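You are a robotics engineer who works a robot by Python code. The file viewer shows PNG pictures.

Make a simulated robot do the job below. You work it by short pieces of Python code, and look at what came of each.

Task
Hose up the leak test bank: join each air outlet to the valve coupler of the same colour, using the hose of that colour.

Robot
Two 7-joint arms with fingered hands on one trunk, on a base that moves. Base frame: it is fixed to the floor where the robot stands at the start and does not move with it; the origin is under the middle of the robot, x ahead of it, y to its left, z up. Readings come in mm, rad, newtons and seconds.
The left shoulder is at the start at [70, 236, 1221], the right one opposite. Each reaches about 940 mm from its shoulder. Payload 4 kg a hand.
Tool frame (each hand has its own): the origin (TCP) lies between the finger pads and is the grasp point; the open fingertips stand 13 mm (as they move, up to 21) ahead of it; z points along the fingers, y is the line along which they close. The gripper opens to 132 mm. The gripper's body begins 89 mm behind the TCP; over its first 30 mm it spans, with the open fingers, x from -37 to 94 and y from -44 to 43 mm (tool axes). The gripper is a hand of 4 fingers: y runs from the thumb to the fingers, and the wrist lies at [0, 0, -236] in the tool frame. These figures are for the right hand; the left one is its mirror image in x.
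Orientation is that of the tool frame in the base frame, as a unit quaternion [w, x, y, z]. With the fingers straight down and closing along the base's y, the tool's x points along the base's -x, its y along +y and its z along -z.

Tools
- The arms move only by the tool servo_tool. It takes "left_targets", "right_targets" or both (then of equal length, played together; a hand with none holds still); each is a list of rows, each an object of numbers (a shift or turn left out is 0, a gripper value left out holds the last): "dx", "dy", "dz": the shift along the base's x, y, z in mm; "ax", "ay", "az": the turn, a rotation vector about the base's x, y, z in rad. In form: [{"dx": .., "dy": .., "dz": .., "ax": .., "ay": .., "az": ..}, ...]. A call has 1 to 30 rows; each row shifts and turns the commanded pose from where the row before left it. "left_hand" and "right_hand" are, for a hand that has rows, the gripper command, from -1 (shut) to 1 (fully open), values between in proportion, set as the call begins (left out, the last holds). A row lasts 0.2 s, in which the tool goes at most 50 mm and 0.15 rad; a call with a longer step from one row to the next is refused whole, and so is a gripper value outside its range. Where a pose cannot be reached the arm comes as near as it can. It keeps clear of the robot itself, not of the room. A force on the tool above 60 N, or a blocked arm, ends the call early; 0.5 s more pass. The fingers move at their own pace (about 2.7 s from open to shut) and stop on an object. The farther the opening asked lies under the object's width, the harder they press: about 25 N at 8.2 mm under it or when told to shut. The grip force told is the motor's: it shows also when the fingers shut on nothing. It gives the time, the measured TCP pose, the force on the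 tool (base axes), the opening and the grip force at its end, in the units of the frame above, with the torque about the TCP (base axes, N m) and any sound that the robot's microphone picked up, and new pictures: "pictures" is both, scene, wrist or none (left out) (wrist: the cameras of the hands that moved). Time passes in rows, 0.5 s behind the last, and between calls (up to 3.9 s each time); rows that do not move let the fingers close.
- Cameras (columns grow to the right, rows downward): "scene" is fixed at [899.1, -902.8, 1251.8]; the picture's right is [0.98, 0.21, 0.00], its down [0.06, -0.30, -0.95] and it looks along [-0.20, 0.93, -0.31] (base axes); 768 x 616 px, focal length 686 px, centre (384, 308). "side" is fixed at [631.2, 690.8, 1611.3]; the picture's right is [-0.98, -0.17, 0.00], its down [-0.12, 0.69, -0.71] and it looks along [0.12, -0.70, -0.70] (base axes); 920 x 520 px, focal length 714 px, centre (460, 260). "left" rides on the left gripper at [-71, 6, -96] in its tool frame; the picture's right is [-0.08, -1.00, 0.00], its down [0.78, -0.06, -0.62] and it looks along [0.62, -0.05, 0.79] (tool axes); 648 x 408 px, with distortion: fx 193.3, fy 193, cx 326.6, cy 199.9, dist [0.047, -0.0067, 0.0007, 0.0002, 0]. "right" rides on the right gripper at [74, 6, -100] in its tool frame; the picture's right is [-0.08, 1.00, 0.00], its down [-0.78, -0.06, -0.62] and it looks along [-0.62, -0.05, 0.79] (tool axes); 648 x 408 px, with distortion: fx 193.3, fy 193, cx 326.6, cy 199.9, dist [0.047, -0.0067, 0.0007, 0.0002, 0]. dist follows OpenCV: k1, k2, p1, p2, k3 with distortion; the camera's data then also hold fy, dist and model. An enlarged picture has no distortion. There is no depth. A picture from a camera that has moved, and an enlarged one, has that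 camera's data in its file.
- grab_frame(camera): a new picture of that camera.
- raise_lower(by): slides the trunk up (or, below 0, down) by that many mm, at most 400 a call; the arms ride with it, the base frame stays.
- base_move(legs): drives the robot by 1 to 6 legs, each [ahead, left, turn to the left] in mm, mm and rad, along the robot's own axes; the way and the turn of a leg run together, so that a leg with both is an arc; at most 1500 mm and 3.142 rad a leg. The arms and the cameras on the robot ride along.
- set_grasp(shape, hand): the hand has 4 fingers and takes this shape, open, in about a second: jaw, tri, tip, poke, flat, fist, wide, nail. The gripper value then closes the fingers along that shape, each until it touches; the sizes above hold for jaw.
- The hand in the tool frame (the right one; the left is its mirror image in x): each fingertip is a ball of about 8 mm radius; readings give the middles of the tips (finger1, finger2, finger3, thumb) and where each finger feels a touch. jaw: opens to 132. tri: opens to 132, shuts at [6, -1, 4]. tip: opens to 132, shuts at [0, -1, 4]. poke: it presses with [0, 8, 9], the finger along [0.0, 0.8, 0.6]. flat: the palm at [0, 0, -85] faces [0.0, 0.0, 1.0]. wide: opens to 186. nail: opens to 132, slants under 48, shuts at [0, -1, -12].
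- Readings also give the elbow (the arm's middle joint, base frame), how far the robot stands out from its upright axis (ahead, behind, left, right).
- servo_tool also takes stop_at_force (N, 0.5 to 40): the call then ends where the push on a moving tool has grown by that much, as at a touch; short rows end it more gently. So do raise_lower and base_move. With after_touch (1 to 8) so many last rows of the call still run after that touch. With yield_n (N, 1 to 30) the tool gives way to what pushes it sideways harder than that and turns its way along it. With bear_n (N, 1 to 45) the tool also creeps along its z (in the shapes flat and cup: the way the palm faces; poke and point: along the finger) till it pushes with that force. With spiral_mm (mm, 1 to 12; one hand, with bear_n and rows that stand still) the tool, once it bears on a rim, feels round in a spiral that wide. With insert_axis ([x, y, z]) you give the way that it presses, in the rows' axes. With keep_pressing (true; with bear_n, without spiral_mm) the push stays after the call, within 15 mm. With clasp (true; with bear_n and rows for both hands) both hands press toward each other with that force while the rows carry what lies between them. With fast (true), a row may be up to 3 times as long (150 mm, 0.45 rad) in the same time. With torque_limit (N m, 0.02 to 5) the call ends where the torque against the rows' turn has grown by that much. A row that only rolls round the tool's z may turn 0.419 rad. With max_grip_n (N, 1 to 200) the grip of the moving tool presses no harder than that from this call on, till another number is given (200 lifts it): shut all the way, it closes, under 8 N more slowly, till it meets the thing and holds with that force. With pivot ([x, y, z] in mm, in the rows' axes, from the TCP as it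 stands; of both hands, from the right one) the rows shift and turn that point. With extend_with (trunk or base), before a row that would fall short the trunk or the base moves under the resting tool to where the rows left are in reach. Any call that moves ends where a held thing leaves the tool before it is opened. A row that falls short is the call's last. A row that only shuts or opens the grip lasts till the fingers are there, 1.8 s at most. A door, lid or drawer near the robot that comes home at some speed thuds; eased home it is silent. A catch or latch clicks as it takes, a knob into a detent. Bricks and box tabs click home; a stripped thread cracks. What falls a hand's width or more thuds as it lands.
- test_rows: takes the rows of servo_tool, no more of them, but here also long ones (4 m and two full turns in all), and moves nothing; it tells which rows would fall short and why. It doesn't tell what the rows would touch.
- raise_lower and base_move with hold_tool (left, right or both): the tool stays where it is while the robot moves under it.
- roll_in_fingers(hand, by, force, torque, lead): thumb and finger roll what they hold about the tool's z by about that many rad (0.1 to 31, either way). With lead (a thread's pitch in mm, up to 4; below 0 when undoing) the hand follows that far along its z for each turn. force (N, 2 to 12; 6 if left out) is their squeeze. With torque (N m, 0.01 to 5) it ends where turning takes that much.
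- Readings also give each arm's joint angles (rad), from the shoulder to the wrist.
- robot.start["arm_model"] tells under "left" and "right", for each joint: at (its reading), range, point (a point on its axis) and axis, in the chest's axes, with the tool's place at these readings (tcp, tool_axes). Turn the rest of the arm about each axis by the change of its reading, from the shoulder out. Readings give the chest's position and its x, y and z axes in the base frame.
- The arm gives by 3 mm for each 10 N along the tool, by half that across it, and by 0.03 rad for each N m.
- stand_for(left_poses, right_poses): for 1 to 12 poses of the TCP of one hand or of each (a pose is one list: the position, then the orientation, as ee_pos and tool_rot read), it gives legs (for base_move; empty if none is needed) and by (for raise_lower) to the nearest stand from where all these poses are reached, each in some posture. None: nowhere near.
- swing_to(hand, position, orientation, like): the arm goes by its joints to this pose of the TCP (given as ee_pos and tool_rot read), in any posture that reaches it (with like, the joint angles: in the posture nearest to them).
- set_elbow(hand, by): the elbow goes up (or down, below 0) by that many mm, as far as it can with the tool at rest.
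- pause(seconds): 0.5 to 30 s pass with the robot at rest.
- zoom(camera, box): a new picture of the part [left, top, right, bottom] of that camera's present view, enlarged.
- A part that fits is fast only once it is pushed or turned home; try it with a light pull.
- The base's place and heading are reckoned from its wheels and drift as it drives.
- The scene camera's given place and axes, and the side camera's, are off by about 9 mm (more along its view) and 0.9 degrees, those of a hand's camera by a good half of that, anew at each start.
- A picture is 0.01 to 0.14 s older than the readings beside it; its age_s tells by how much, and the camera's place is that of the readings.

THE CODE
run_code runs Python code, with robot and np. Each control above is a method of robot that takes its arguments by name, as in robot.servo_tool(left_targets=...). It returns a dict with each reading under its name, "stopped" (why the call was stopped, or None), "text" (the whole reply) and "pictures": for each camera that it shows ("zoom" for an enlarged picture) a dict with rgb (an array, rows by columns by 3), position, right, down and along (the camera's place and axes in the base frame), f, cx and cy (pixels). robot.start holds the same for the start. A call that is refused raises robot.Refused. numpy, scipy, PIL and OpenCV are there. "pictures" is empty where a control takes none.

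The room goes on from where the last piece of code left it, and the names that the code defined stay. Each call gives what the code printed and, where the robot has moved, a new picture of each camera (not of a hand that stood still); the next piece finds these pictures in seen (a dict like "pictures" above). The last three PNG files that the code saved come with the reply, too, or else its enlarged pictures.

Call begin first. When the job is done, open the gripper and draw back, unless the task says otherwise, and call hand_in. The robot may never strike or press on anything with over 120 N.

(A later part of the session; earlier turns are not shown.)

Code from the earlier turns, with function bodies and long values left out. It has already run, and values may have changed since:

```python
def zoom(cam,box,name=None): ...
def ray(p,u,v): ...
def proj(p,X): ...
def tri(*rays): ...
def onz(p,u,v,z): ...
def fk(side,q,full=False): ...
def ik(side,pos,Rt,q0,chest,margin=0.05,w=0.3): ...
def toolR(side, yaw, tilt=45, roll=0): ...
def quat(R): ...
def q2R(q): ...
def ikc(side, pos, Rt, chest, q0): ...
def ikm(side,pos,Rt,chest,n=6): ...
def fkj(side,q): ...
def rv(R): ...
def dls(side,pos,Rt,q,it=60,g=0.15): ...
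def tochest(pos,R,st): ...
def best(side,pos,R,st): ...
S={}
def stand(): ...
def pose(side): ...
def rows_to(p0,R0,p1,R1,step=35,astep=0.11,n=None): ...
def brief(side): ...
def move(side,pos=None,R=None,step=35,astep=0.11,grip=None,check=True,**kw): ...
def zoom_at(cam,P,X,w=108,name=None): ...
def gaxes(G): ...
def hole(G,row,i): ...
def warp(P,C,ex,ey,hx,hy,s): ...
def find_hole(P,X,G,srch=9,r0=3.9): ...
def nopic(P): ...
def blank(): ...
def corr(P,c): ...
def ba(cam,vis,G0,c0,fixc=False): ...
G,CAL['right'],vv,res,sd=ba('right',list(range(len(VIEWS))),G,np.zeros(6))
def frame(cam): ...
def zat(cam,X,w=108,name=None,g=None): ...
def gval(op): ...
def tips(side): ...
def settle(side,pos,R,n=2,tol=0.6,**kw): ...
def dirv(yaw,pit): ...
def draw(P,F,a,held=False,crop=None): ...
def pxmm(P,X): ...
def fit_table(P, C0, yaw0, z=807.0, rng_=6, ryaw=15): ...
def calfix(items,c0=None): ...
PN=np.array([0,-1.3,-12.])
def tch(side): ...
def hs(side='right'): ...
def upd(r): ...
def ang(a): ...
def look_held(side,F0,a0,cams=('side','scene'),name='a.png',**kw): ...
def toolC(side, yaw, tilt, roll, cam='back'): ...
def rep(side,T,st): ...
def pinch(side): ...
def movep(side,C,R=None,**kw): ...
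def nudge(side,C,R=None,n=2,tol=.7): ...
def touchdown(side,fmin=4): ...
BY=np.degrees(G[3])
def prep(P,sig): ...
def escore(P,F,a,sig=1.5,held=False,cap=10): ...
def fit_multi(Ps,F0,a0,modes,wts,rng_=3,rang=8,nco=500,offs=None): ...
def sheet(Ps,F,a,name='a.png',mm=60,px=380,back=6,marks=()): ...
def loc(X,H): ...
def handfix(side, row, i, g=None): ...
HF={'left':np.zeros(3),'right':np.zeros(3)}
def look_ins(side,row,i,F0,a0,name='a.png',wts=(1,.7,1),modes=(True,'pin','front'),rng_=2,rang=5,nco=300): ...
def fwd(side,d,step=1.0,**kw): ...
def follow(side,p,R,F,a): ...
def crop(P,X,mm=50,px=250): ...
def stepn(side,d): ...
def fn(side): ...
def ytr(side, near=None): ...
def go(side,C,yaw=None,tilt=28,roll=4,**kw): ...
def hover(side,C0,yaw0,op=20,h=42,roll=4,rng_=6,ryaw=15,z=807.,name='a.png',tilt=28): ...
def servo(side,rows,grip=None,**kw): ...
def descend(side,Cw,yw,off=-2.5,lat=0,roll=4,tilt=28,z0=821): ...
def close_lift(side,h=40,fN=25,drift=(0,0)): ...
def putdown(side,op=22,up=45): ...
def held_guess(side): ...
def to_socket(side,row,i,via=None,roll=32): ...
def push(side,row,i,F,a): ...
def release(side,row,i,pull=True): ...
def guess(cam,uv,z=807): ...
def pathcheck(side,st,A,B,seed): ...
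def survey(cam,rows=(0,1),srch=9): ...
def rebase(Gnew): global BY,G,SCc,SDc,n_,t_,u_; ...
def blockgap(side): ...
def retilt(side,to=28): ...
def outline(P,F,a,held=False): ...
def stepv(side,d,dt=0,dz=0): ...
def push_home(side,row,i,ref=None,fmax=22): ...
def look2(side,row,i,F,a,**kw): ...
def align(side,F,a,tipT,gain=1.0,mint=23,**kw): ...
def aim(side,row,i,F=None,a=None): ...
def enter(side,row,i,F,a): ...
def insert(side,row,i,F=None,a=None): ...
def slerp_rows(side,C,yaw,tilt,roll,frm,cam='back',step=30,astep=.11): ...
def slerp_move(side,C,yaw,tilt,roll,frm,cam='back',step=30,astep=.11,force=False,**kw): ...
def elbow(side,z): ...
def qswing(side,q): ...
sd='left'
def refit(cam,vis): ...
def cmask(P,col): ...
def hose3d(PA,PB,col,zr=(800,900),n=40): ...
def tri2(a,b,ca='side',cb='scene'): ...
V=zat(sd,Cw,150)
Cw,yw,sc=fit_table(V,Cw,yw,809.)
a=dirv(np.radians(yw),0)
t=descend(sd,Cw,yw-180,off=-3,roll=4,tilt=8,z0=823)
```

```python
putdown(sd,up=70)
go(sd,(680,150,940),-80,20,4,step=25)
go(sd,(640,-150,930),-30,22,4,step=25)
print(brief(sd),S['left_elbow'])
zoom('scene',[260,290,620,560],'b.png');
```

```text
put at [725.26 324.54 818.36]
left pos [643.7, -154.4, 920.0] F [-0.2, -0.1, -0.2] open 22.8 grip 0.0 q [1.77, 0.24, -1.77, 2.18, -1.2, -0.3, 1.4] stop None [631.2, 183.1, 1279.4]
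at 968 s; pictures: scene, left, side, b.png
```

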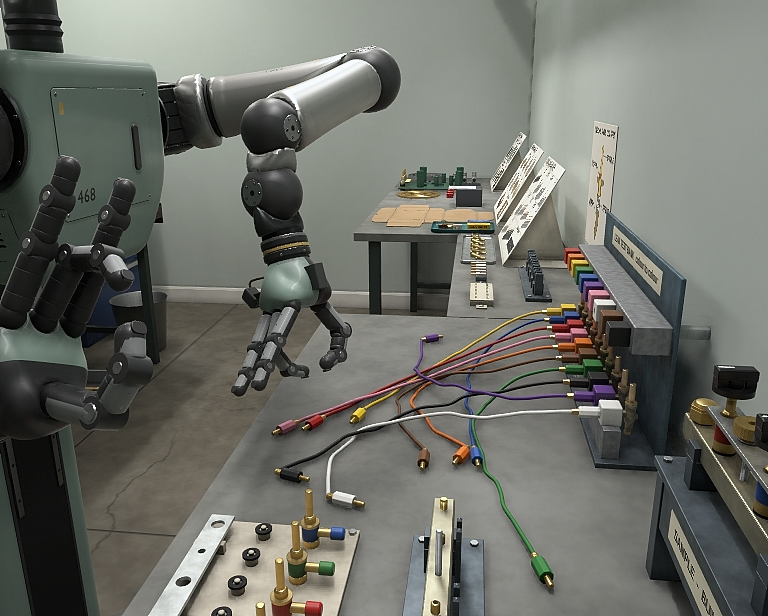

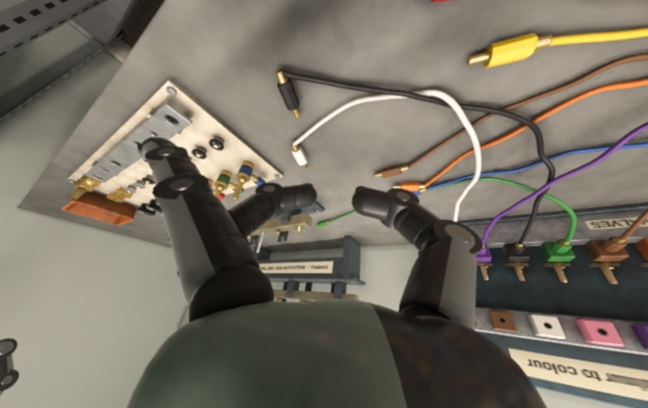

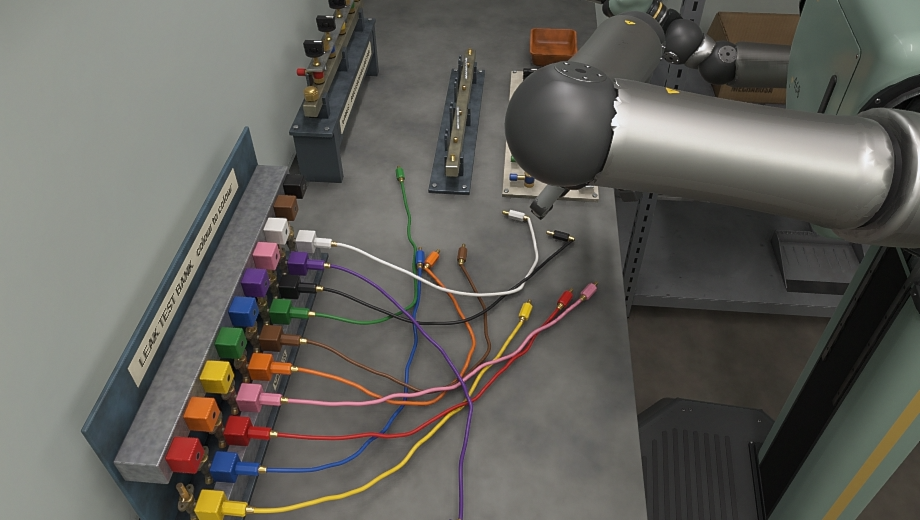

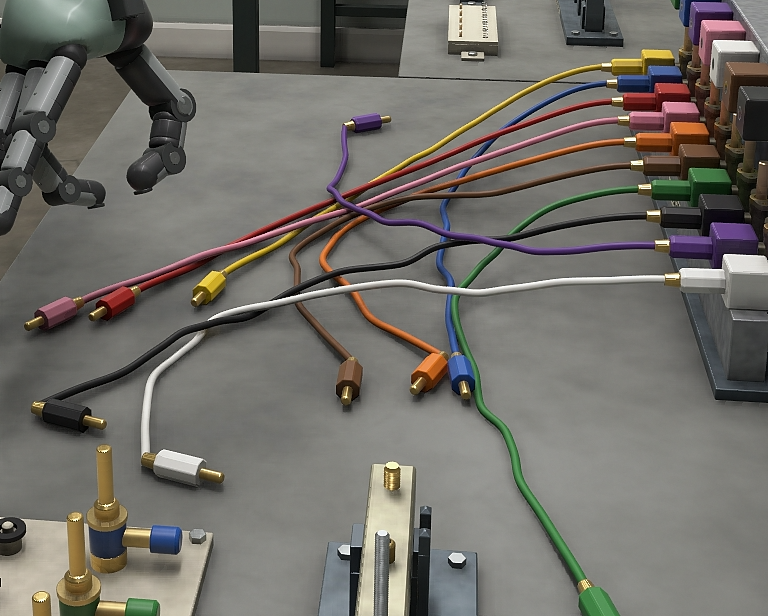

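```python
PT=20
def held_guess(side):
    R=pose(side)[1];sg=1 if side=='right' else -1;t=np.radians(PT)
    a=R@np.array([-sg*np.cos(t),0,np.sin(t)]);d=R@np.array([sg*np.sin(t),0,np.cos(t)])
    return pinch(side)+15.5*a+3*d,a
def to_socket(side,row,i,via=None,roll=30):
    n,t,u=gaxes(G);H=hole(G,row,i)
    go(side,H-120*n+[0,0,20],BY,PT,roll,step=15,astep=.07)
    go(side,H-62*n+[0,0,8],BY,PT,roll,step=12)
    sg=1 if side=='right' else -1
    movep(side,H-44*n+[0,0,2.6]-sg*1.5*t,toolC(side,BY,PT,roll),step=8,stop_at_force=4)
    print(hs(side))
def aimplug(cam,body,tip,rear):
    C0=guess(cam,body,809);a=guess(cam,tip,809)-guess(cam,rear,809);return C0,np.degrees(np.arctan2(a[1],a[0]))
def idle(C,yaw,tilt=None,roll=4):
    R=toolC(sd,yaw,tilt or PT,roll);p=np.r_[C[:2],811]-R@PN
    return (p+np.array([[-23,101,-11],[23,101,-11],[0,45,-28],[0,-66,-35]])@R.T).round()
print('board',[guess('side',uv,810).round() for uv in [(502,196),(599,198)]])
C0,y0=aimplug('scene',(292,475),(309,479),(276,471));print(C0,y0,idle(C0,y0))
Cw,yw,sc,im=hover(sd,C0,y0,h=40,z=809.,tilt=PT);print(idle(Cw,yw))
```

```text
board [array([ 734., -290.,  810.]), array([ 565., -313.,  810.])]
[ 624.4  -206.18  809.  ] -11.696369060450039 [[ 583. -302.  809.]
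 [ 625. -310.  825.]
 [ 610. -249.  829.]
 [ 630. -140.  828.]]
plug [ 621.06 -205.75  809.  ] -12.7 0.7 left pos [625.2, -209.5, 837.6] F [0.4, 0.4, -0.2] open 19.4 grip 0.0 q [1.67, -0.09, -1.92, 1.94, -1.22, -0.39, 1.82] stop None
[[ 578. -301.  809.]
 [ 620. -310.  825.]
 [ 606. -249.  829.]
 [ 628. -140.  828.]]
at 970 s; pictures: scene, left, side, a.png
```

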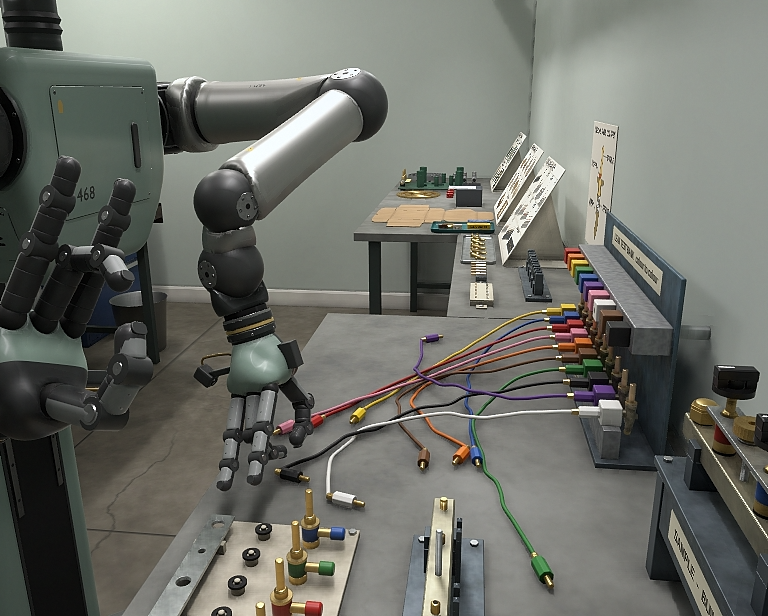

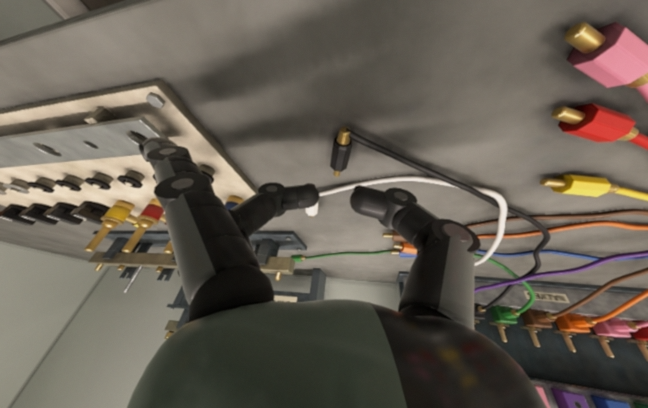

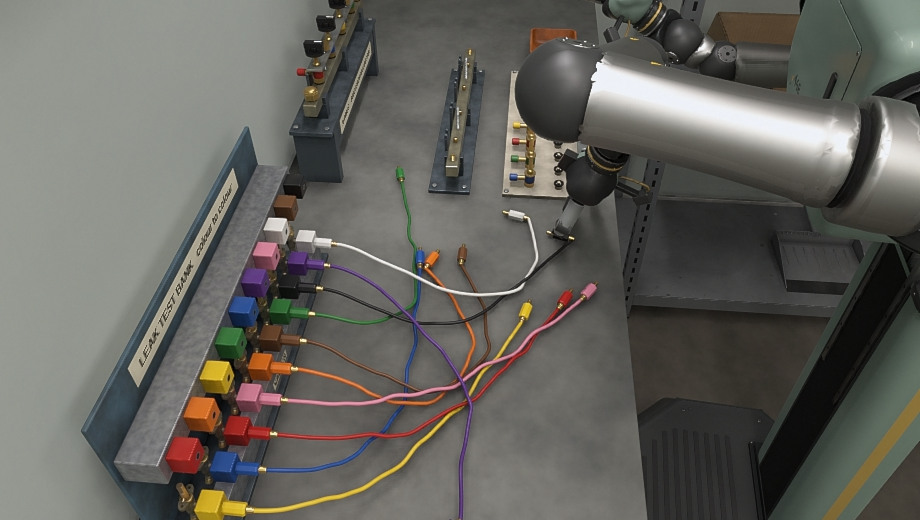

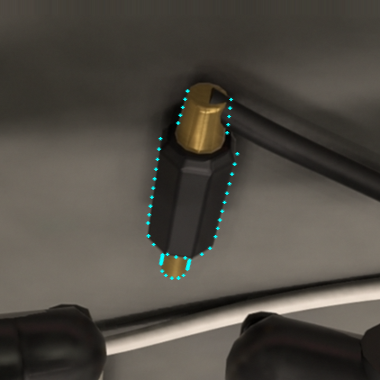

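```python
P=zat('scene',[610,-300,820],130,'b.png');Q=zat(sd,[600,-310,815],200,'a.png')
```

```text
at 970 s; pictures: b.png, a.png
```

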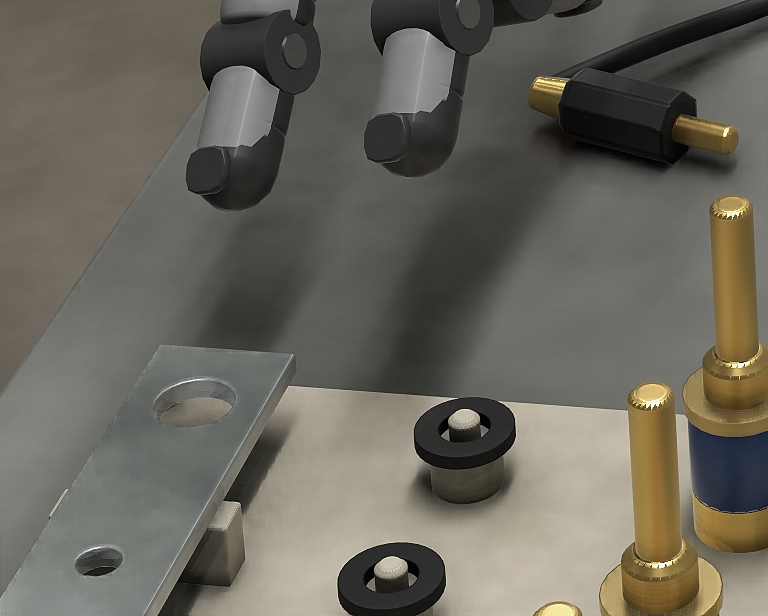

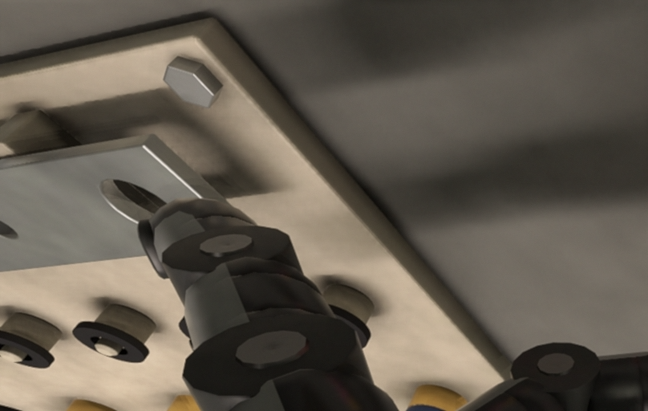

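```python
def tri3(A,a,B,b):
    zs=np.arange(780,1150,.25);X=np.array([onz(A,*a,z) for z in zs]);e=[np.linalg.norm(proj(B,x)-b) for x in X];k=int(np.argmin(e));return X[k].round(1),round(e[k],1)
X,e=tri3(P,(160,345),Q,(150,135));print(X,e,onz(P,296,354,X[2]))
for z in (806,810): print(onz(Q,200,37,z),onz(Q,500,372,z),onz(P,290,387,z),onz(P,680,413,z))
print(onz(P,465,425,825))
print(tips(sd).round(),pinch(sd))
```

```text
[ 575.2 -323.   823.2] 0.8 [ 600.82 -320.51  823.2 ]
[ 566.44 -314.53  806.  ] [ 677.12 -304.85  806.  ] [ 592.39 -307.04  806.  ] [ 666.69 -299.93  806.  ]
[ 564.67 -310.17  810.  ] [ 671.44 -300.84  810.  ] [ 595.08 -312.44  810.  ] [ 668.72 -305.39  810.  ]
[ 640.24 -337.    825.  ]
[[ 582. -302.  845.]
 [ 617. -226.  849.]
 [ 622. -312.  864.]
 [ 625. -188.  848.]] [ 621.62 -206.66  848.77]
at 970 s; pictures: none, as the robot has not moved
```

```python
servo(sd,[{}]*3,grip=gval(24));servo(sd,[{}]*3,grip=gval(18.5))
t=descend(sd,Cw,yw-4,off=-1.5,roll=6,tilt=PT,z0=824);print(t.round())
zat('scene',Cw+[0,-40,10],150,'b.png');zat(sd,Cw,170,'a.png')
```

```text
down: finger [ 614.89 -223.64  812.39] thumb [ 624.15 -189.56  809.59] idle z [813.38 830.07] F [-0.95, 1.31, 5.11] [None, None, None, [-5.3, -20.1, -3.6]]
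  along -1.2 lat -0.9
[[ 569. -299.  813.]
 [ 615. -224.  812.]
 [ 611. -311.  830.]
 [ 624. -190.  810.]]
at 979 s; pictures: scene, left, side, b.png, a.png
```

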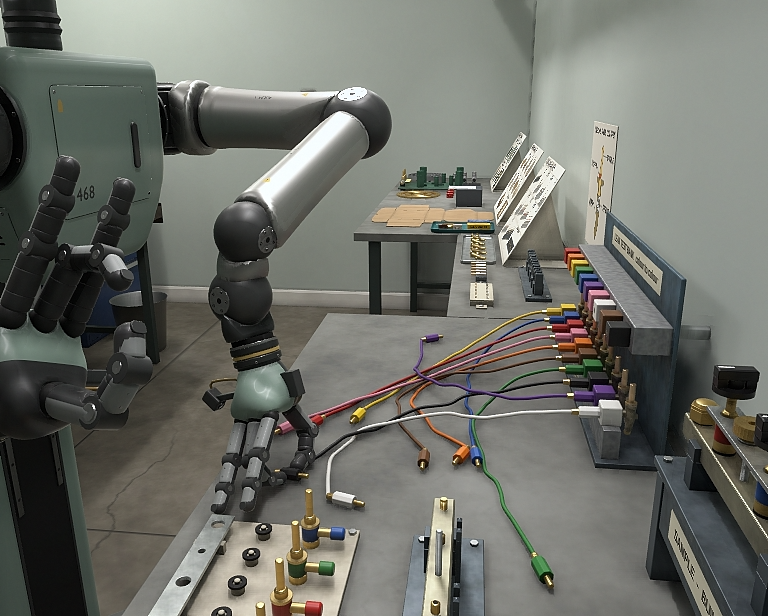

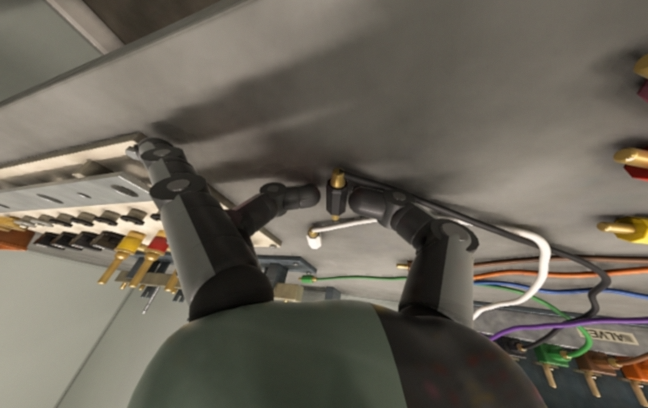

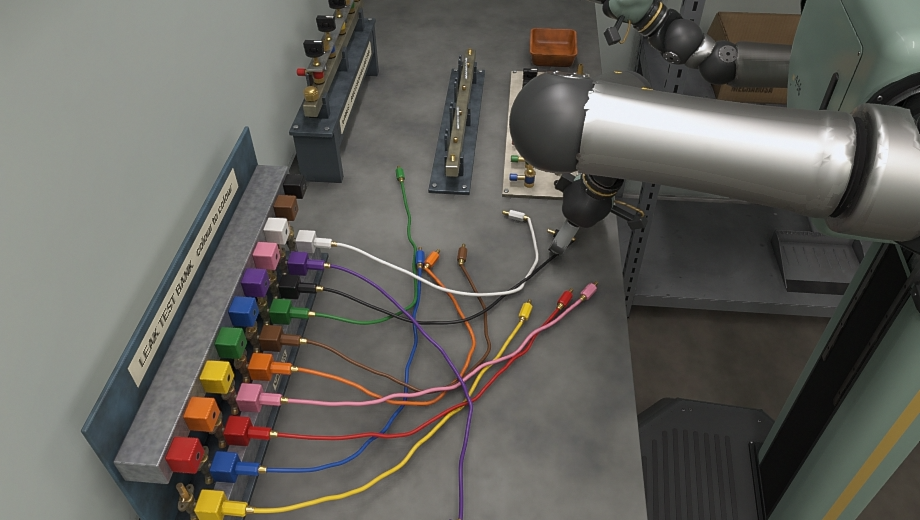

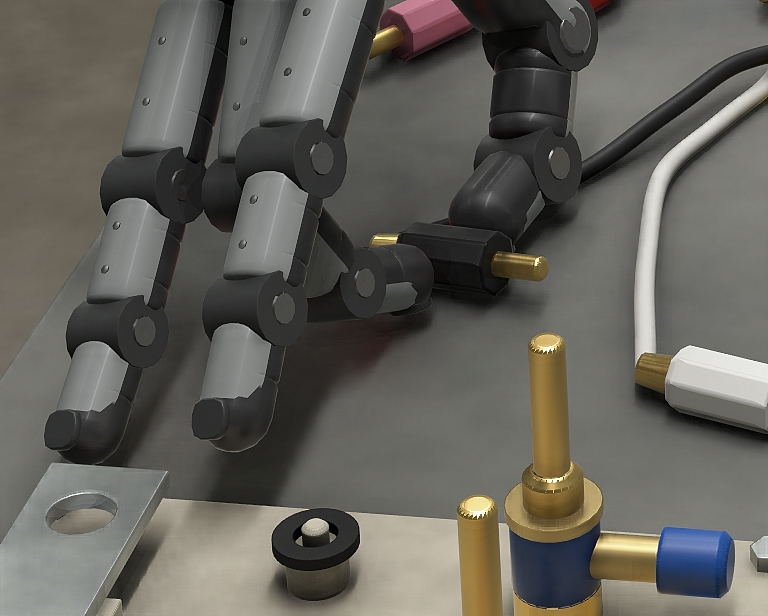

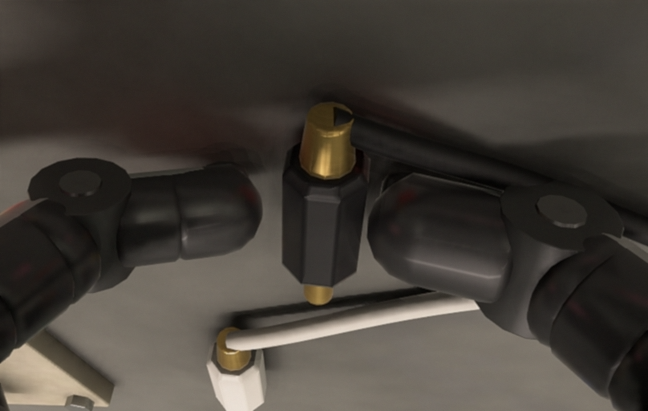

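```python
close_lift(sd,50,drift=(4,20))
go(sd,(680,-150,950),-10,PT,15,step=12,stop_at_force=5)
go(sd,(800,-100,985),0,PT,25,step=12,stop_at_force=5);print(hs(sd),brief(sd))
zat(sd,pinch(sd),170,'a.png');zoom('scene',[300,290,660,560],'b.png');
```

```text
closed 9.6 lifted pos [627.6, -189.6, 848.1] F [1.0, -0.3, 0.3] open 8.9 grip 11.1 tips [[-23.0, 87.4, -0.7], [-0.7, 12.0, -11.7], [22.9, 84.1, 0.8], [0.1, -15.0, -13.1]] touch [None, [-0.5, 6.0, -11.5], None, [0.9, -8.2, -11.9]] stop None
pos [804.3, -107.8, 974.5] F [0.0, -0.3, 0.1] open 8.2 grip 10.9 tips [[-22.6, 87.2, 0.4], [-0.7, 12.0, -11.7], [23.6, 78.6, 3.3], [0.1, -15.0, -13.1]] touch [None, [-0.1, 5.2, -11.1], None, [-0.6, -7.8, -12.0]] stop None left pos [804.3, -107.8, 974.5] F [0.0, -0.3, 0.1] open 8.2 grip 10.9 q [1.78, 0.54, -1.76, 1.88, -0.95, -0.12, 1.42] stop None
at 995 s; pictures: scene, left, side, a.png, b.png
```

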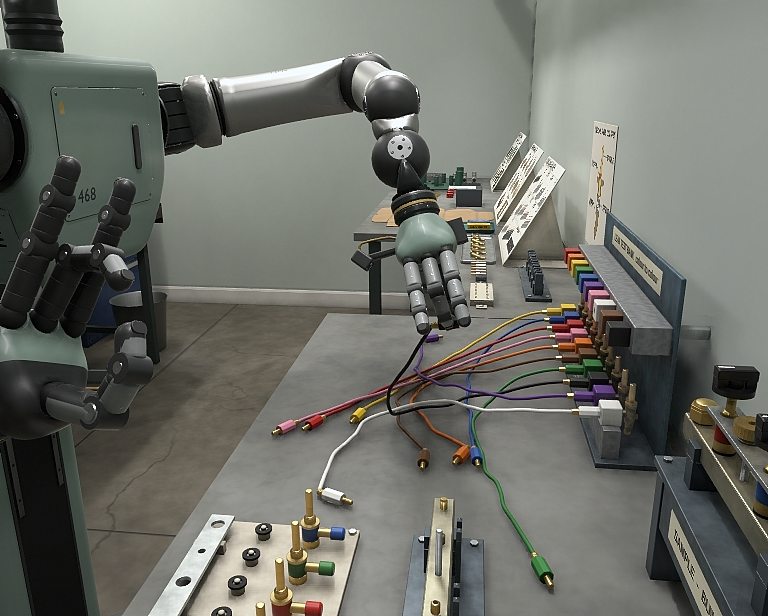

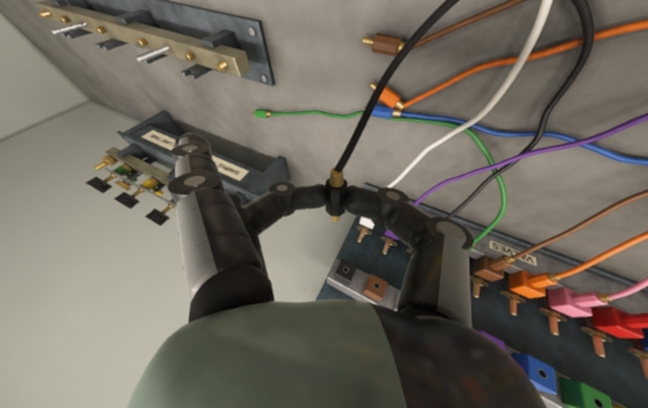

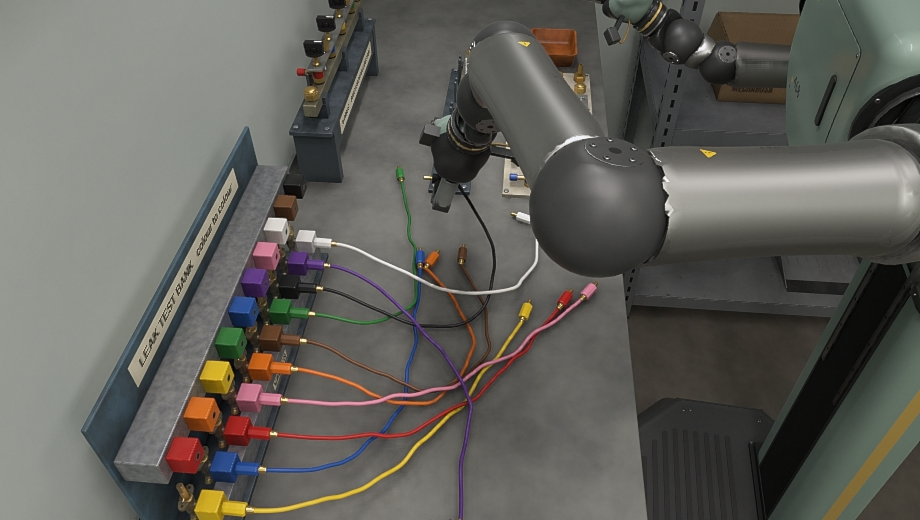

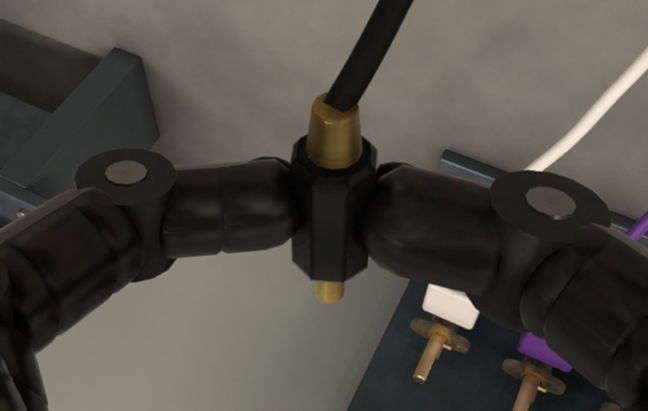

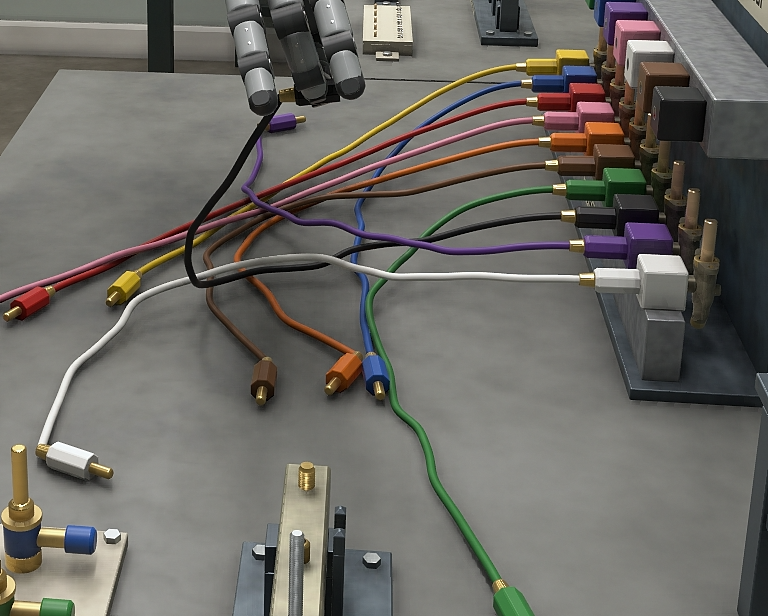

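```python
HF['left']=np.zeros(3)
to_socket(sd,1,9)
F,a=aim(sd,1,9);print(loc(F+13*a,hole(G,1,9)),brief(sd))
```

```text
pos [956.1, -75.2, 965.6] F [0.5, 0.4, -0.7] open 8.3 grip 11.2 tips [[-22.6, 87.2, 0.4], [0.1, 11.5, -11.0], [23.6, 78.6, 3.3], [0.1, -15.0, -13.1]] touch [None, [0.1, 5.7, -10.6], None, [-0.3, -8.4, -11.8]] stop None
  tip [-16.9    5.25   5.52] ang [9.7 7. ] sc [0.7, 0.61, 0.76] hf [ 0.86 -0.26 -0.85] 2 tilt 20.5 op 8.3
  tip [-4.21 -0.3   0.25] ang [1.7 1.3] sc [0.7, 0.06, 0.69] hf [-0.63 -0.05 -0.67] 3 tilt 13.5 op 8.3
[-4.21 -0.3   0.25] left pos [967.2, -75.3, 961.6] F [0.3, -0.5, 0.1] open 8.3 grip 11.1 q [1.7, 0.31, -1.84, 1.02, -0.87, 0.4, 0.96] stop None
at 1001 s; pictures: scene, left, side, a.png
```

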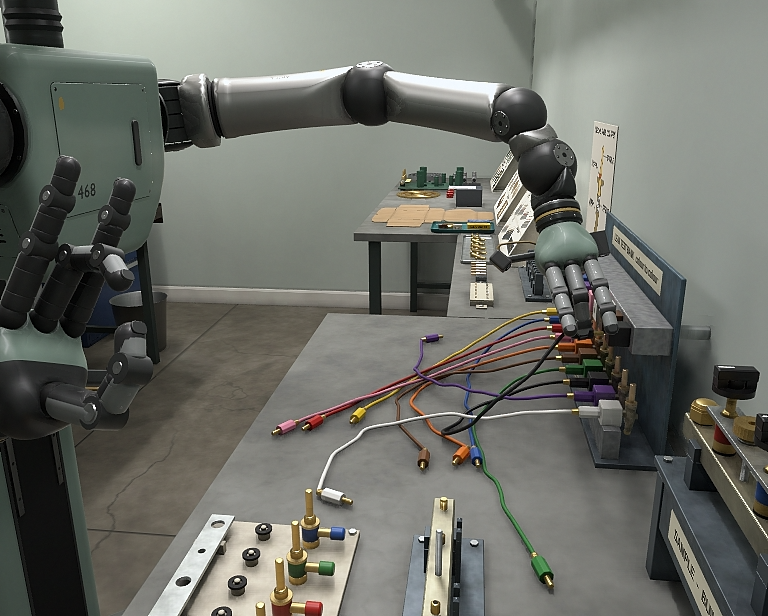

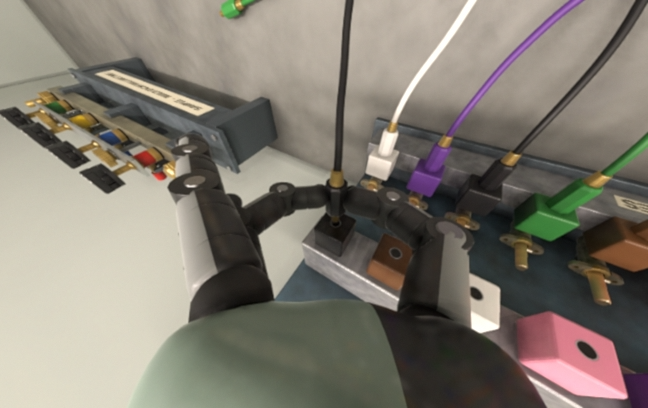

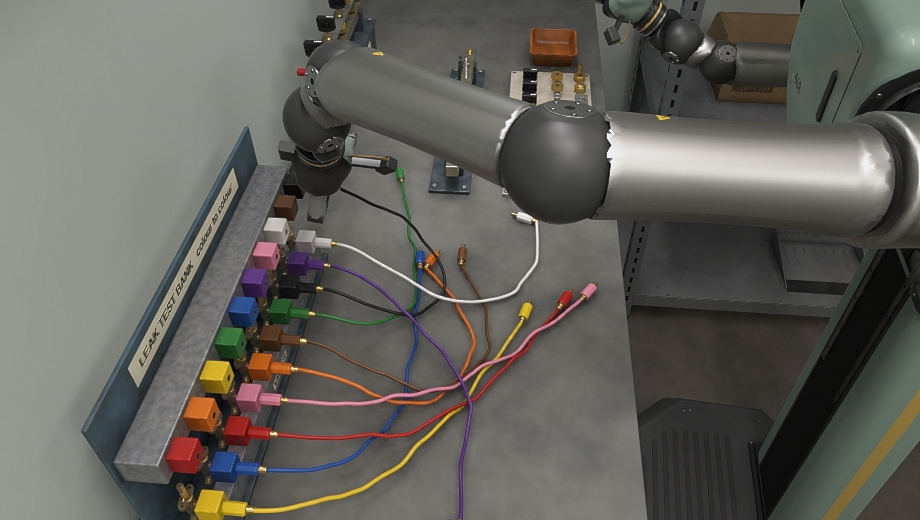

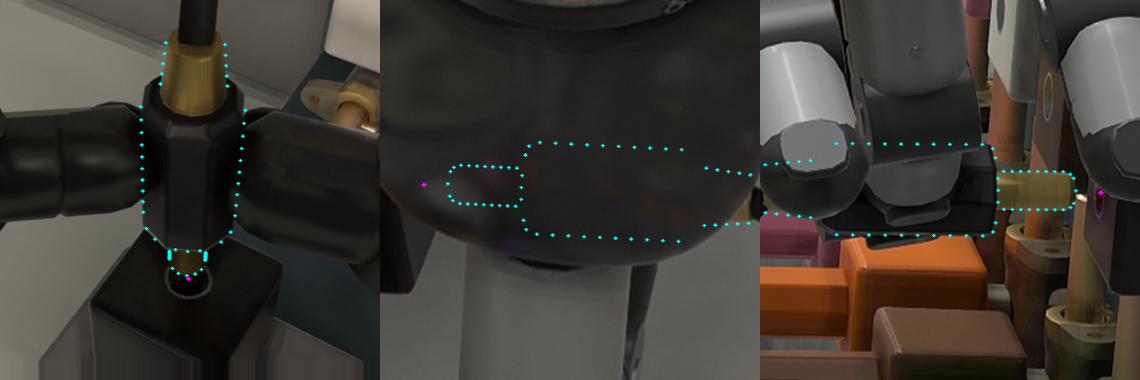

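```python
def finish(side,row,i,F,a):
    e=loc(F+13*a,hole(G,row,i));assert np.hypot(e[1],e[2])<1.1
    ref=enter(side,row,i,F,a)
    assert push_home(side,row,i,ref)
    release(side,row,i)
finish(sd,1,9,F,a)
```

```text
entered [ 4.97 -0.97  0.55] [0.7, 0.3, -0.8] cock 2.2
  >> heard: snap
push [(-21.0, -0.3, 2.3, -3.2), (-19.0, -0.8, -0.1, -5.0), (-19.4, -1.2, -0.4, -7.3), (-18.4, 1.2, 0.4, -9.2), (-17.0, -0.4, -1.1, -12.6), (-12.8, -0.2, 0.1, -10.0), (-13.1, 0.7, -0.3, -11.1), (-12.8, 0.7, -0.3, -14.7)] snap True lateral [-14.64, -1.12, 0.64] 8.2 [-22.4, -20.4]
pull [(-13.3, -8.0), (-14.1, -0.7), (-14.3, 2.5), (-14.5, 5.3)]
at 1020 s; pictures: scene, left, side, a.png
```

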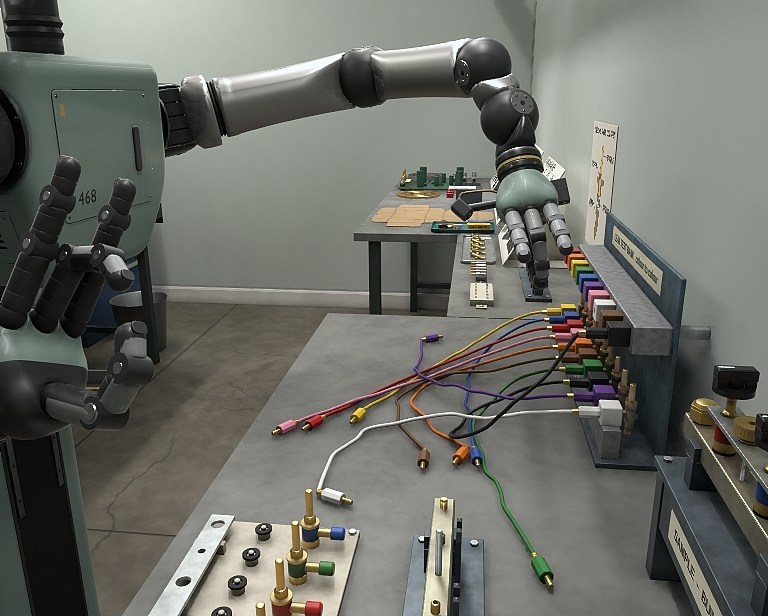

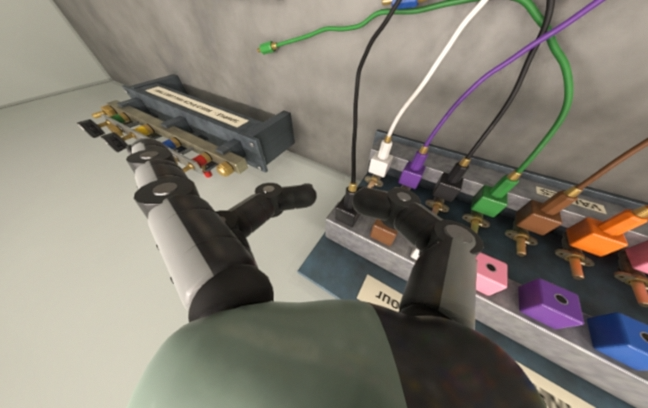

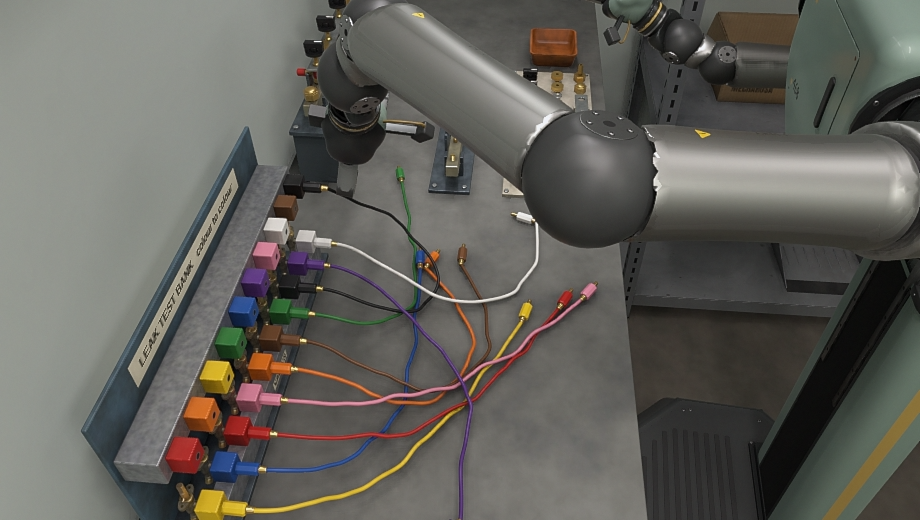

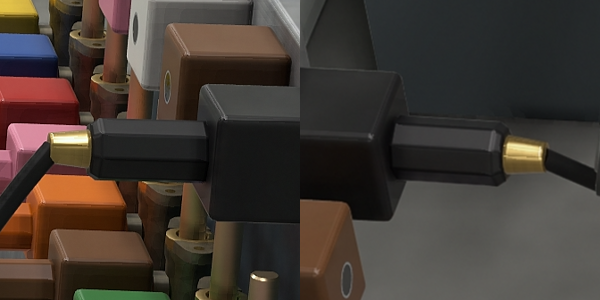

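```python
go(sd,(800,-120,990),-30,PT,15,step=25)
go(sd,(775,-135,880),-88,12,4,step=20,grip=gval(16))
V=zat(sd,[800,-130,809],220,'a.png');PL={}
for nm,b,t,r_ in [('brown',(424,457),(423,471),(424,447)),('orange',(461,454),(453,463),(468,445)),('blue',(476,455),(478,467),(475,445))]:
    C0,y0=aimplug('scene',b,t,r_);PL[nm]=fit_table(V,C0,y0,809.,8);print(nm,C0.round(),round(y0),PL[nm])
```

```text
brown [ 777. -130.  809.] -82 (array([ 777.46, -130.68,  809.  ]), np.float64(-86.00662165052138), np.float64(0.7341668054787647))
orange [ 823. -112.  809.] -105 (array([ 823.5 , -112.27,  809.  ]), np.float64(-106.24446800628888), np.float64(0.773788571444288))
blue [ 842. -111.  809.] -81 (array([ 841.92, -111.63,  809.  ]), np.float64(-78.05705776769798), np.float64(0.7432619735362205))
at 1024 s; pictures: scene, left, side, a.png
```

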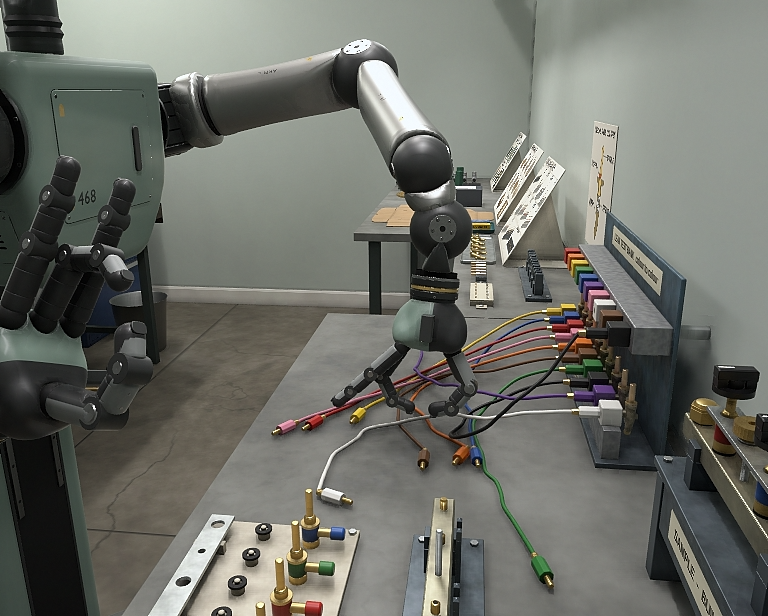

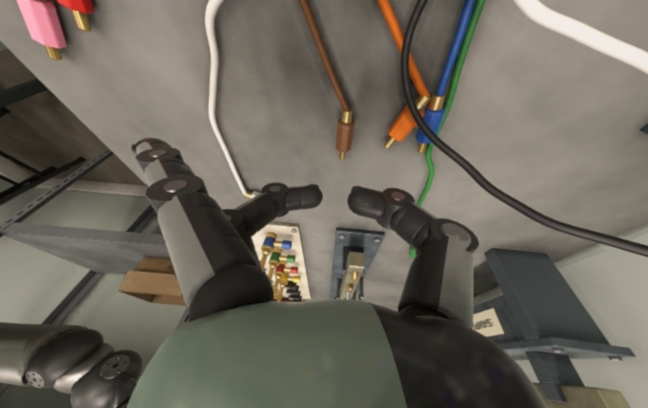

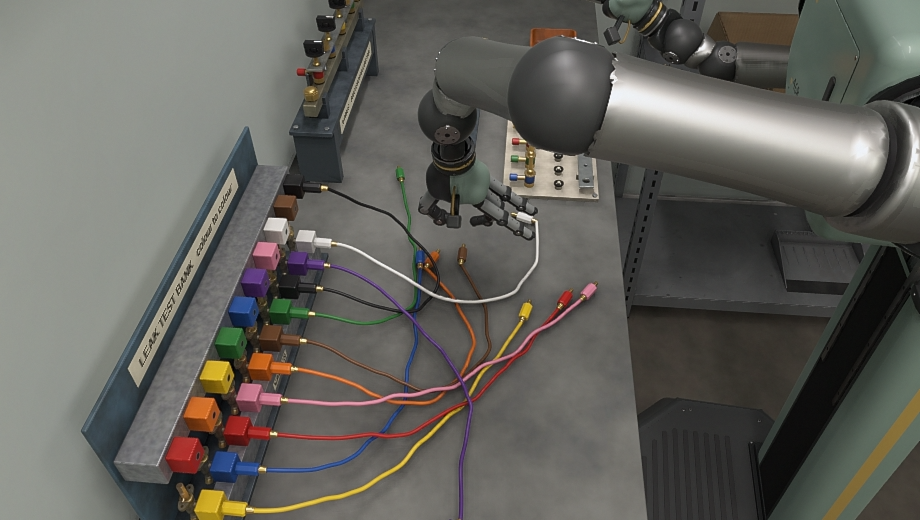

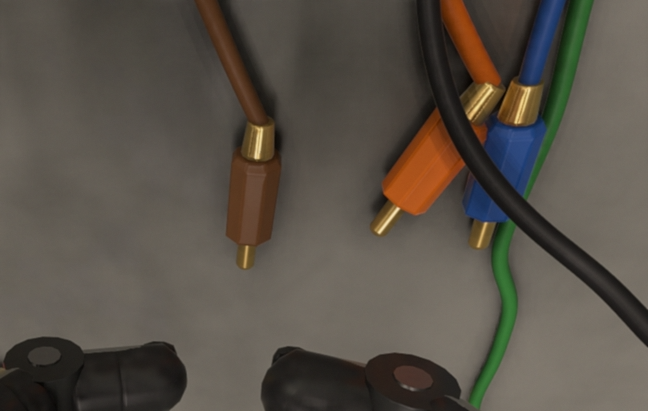

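```python
Cw,yw,_=PL['brown']
go(sd,(779,-152,845),-90,8,4,step=12,grip=gval(14),stop_at_force=5)
t=descend(sd,Cw,yw,off=21.5,roll=4,tilt=8,z0=823)
servo(sd,[{}]*6,grip=-1,max_grip_n=6);print(hs(sd))
servo(sd,[dict(dz=2.5)]*4);p=pinch(sd)
movep(sd,p+[-35,-22,0],step=6,stop_at_force=4);print(hs(sd))
putdown(sd,op=20,up=42)
zat(sd,pinch(sd)+[0,15,-50],220,'a.png');print(pinch(sd))
```

```text
down: finger [ 761.92 -154.05  809.21] thumb [ 792.58 -151.92  810.53] idle z [811.55 819.97] F [0.34, -0.87, 4.61] [None, None, None, [-4.9, -17.0, -4.6]]
  along 22.2 lat -0.9
pos [774.6, -154.0, 798.5] F [-0.8, 0.9, 4.4] open 2.5 grip 5.6 tips [[-22.2, 93.9, -4.9], [-0.2, 7.9, -10.9], [22.7, 85.2, 1.1], [0.5, -11.5, -12.7]] touch [[-23.9, 94.7, 1.4], [-1.0, 2.1, -11.3], [22.5, 83.9, 6.9], [-0.9, -4.9, -11.5]] stop None
pos [740.4, -176.6, 805.7] F [-0.4, -0.3, -0.3] open 1.2 grip 2.6 tips [[-23.5, 90.0, -3.0], [-0.3, 8.1, -10.8], [22.8, 90.3, -3.0], [0.5, -11.5, -12.7]] touch [None, [-1.4, 2.6, -10.5], None, [0.0, -6.4, -10.5]] stop None
put at [ 741.68 -175.23  812.04]
[ 744.36 -174.61  852.46]
at 1044 s; pictures: scene, left, side, a.png
```

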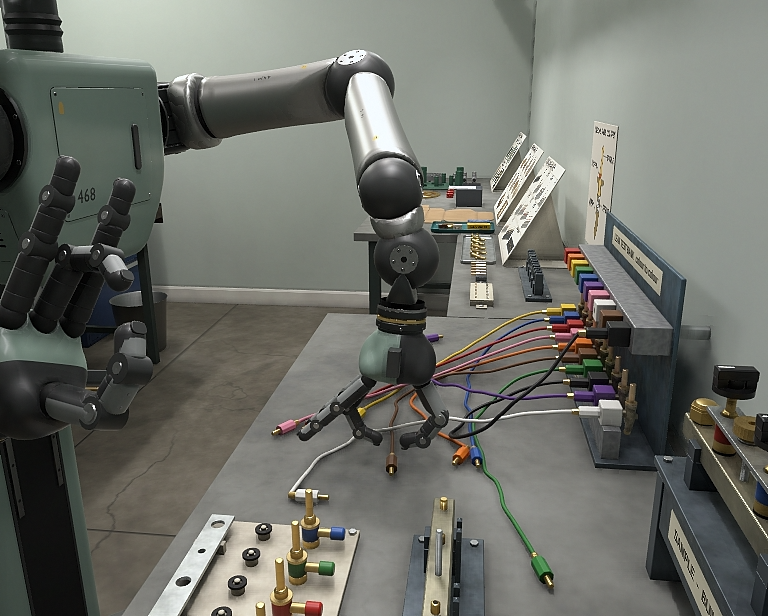

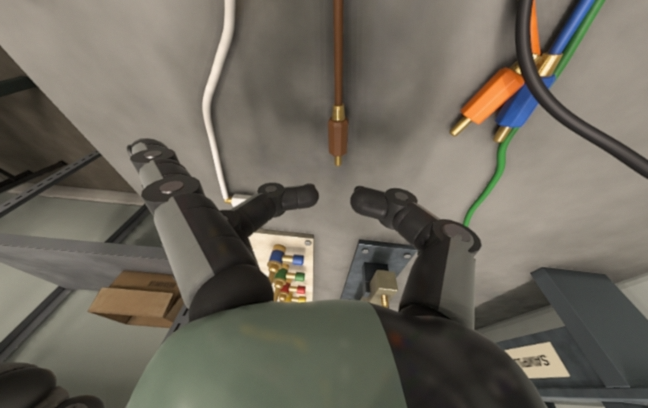

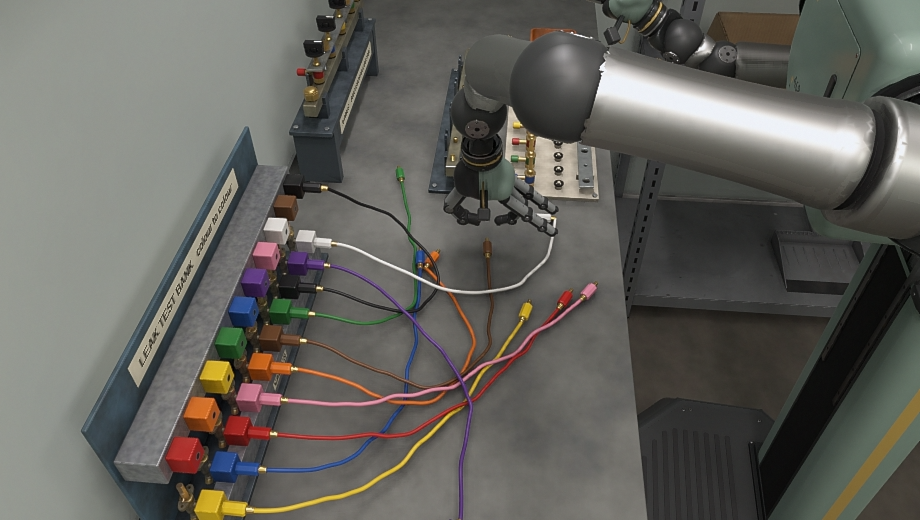

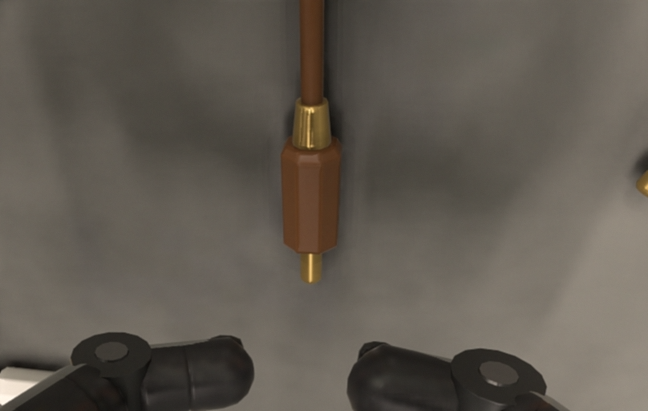

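```python
def pick(C0,y0,dyaw=0,off=-2,roll=4,h=50,drift=(0,0),op=20,**kw):
    Cw,yw,sc,im=hover(sd,C0,y0,h=40,z=809.,tilt=PT,op=op,**kw);assert sc>.55
    t=descend(sd,Cw,yw+dyaw,off=off,roll=roll,tilt=PT,z0=823);assert max(t[1][2],t[3][2])<814.5
    close_lift(sd,h,drift=drift);return Cw,yw
Cw,yw=pick((741,-153),-86,drift=(0,15))
go(sd,(760,-100,930),-60,PT,15,step=12,astep=.06,stop_at_force=5)
go(sd,(800,-50,990),-15,PT,25,step=12,astep=.06,stop_at_force=5);print(hs(sd),brief(sd))
zat(sd,pinch(sd),170,'a.png');zoom('scene',[280,290,660,560],'b.png');
```

```text
plug [ 738.97 -152.65  809.  ] -79.9 0.68 left pos [738.8, -152.7, 840.1] F [-0.5, 0.4, -0.7] open 20.3 grip 0.0 q [1.71, 0.26, -2.04, 1.62, -0.79, 0.22, -0.07] stop None
down: finger [ 719.75 -154.39  809.68] thumb [ 756.35 -147.4   809.44] idle z [807.54 823.4 ] F [0.25, 0.67, 5.35] [None, None, None, [-6.2, -21.3, -4.3]]
  along -1.9 lat 0.3
closed 9.7 lifted pos [737.7, -140.6, 846.9] F [-0.1, 0.1, -0.2] open 8.2 grip 11.2 tips [[-23.3, 83.3, 1.1], [0.5, 11.3, -10.7], [23.2, 77.3, 3.4], [-0.3, -14.3, -13.1]] touch [None, [0.3, 5.9, -10.8], None, [0.0, -8.1, -11.5]] stop None
pos [803.2, -56.0, 978.7] F [0.4, -0.5, 0.1] open 8.1 grip 11.1 tips [[-22.7, 77.5, 3.6], [0.5, 11.3, -10.7], [23.2, 77.3, 3.4], [-0.3, -14.3, -13.1]] touch [None, [0.0, 5.9, -10.8], None, [0.0, -8.4, -11.0]] stop None left pos [803.2, -56.0, 978.7] F [0.4, -0.5, 0.1] open 8.1 grip 11.1 q [1.77, 0.7, -1.76, 1.85, -0.92, 0.09, 1.03] stop None
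at 1066 s; pictures: scene, left, side, a.png, b.png
```

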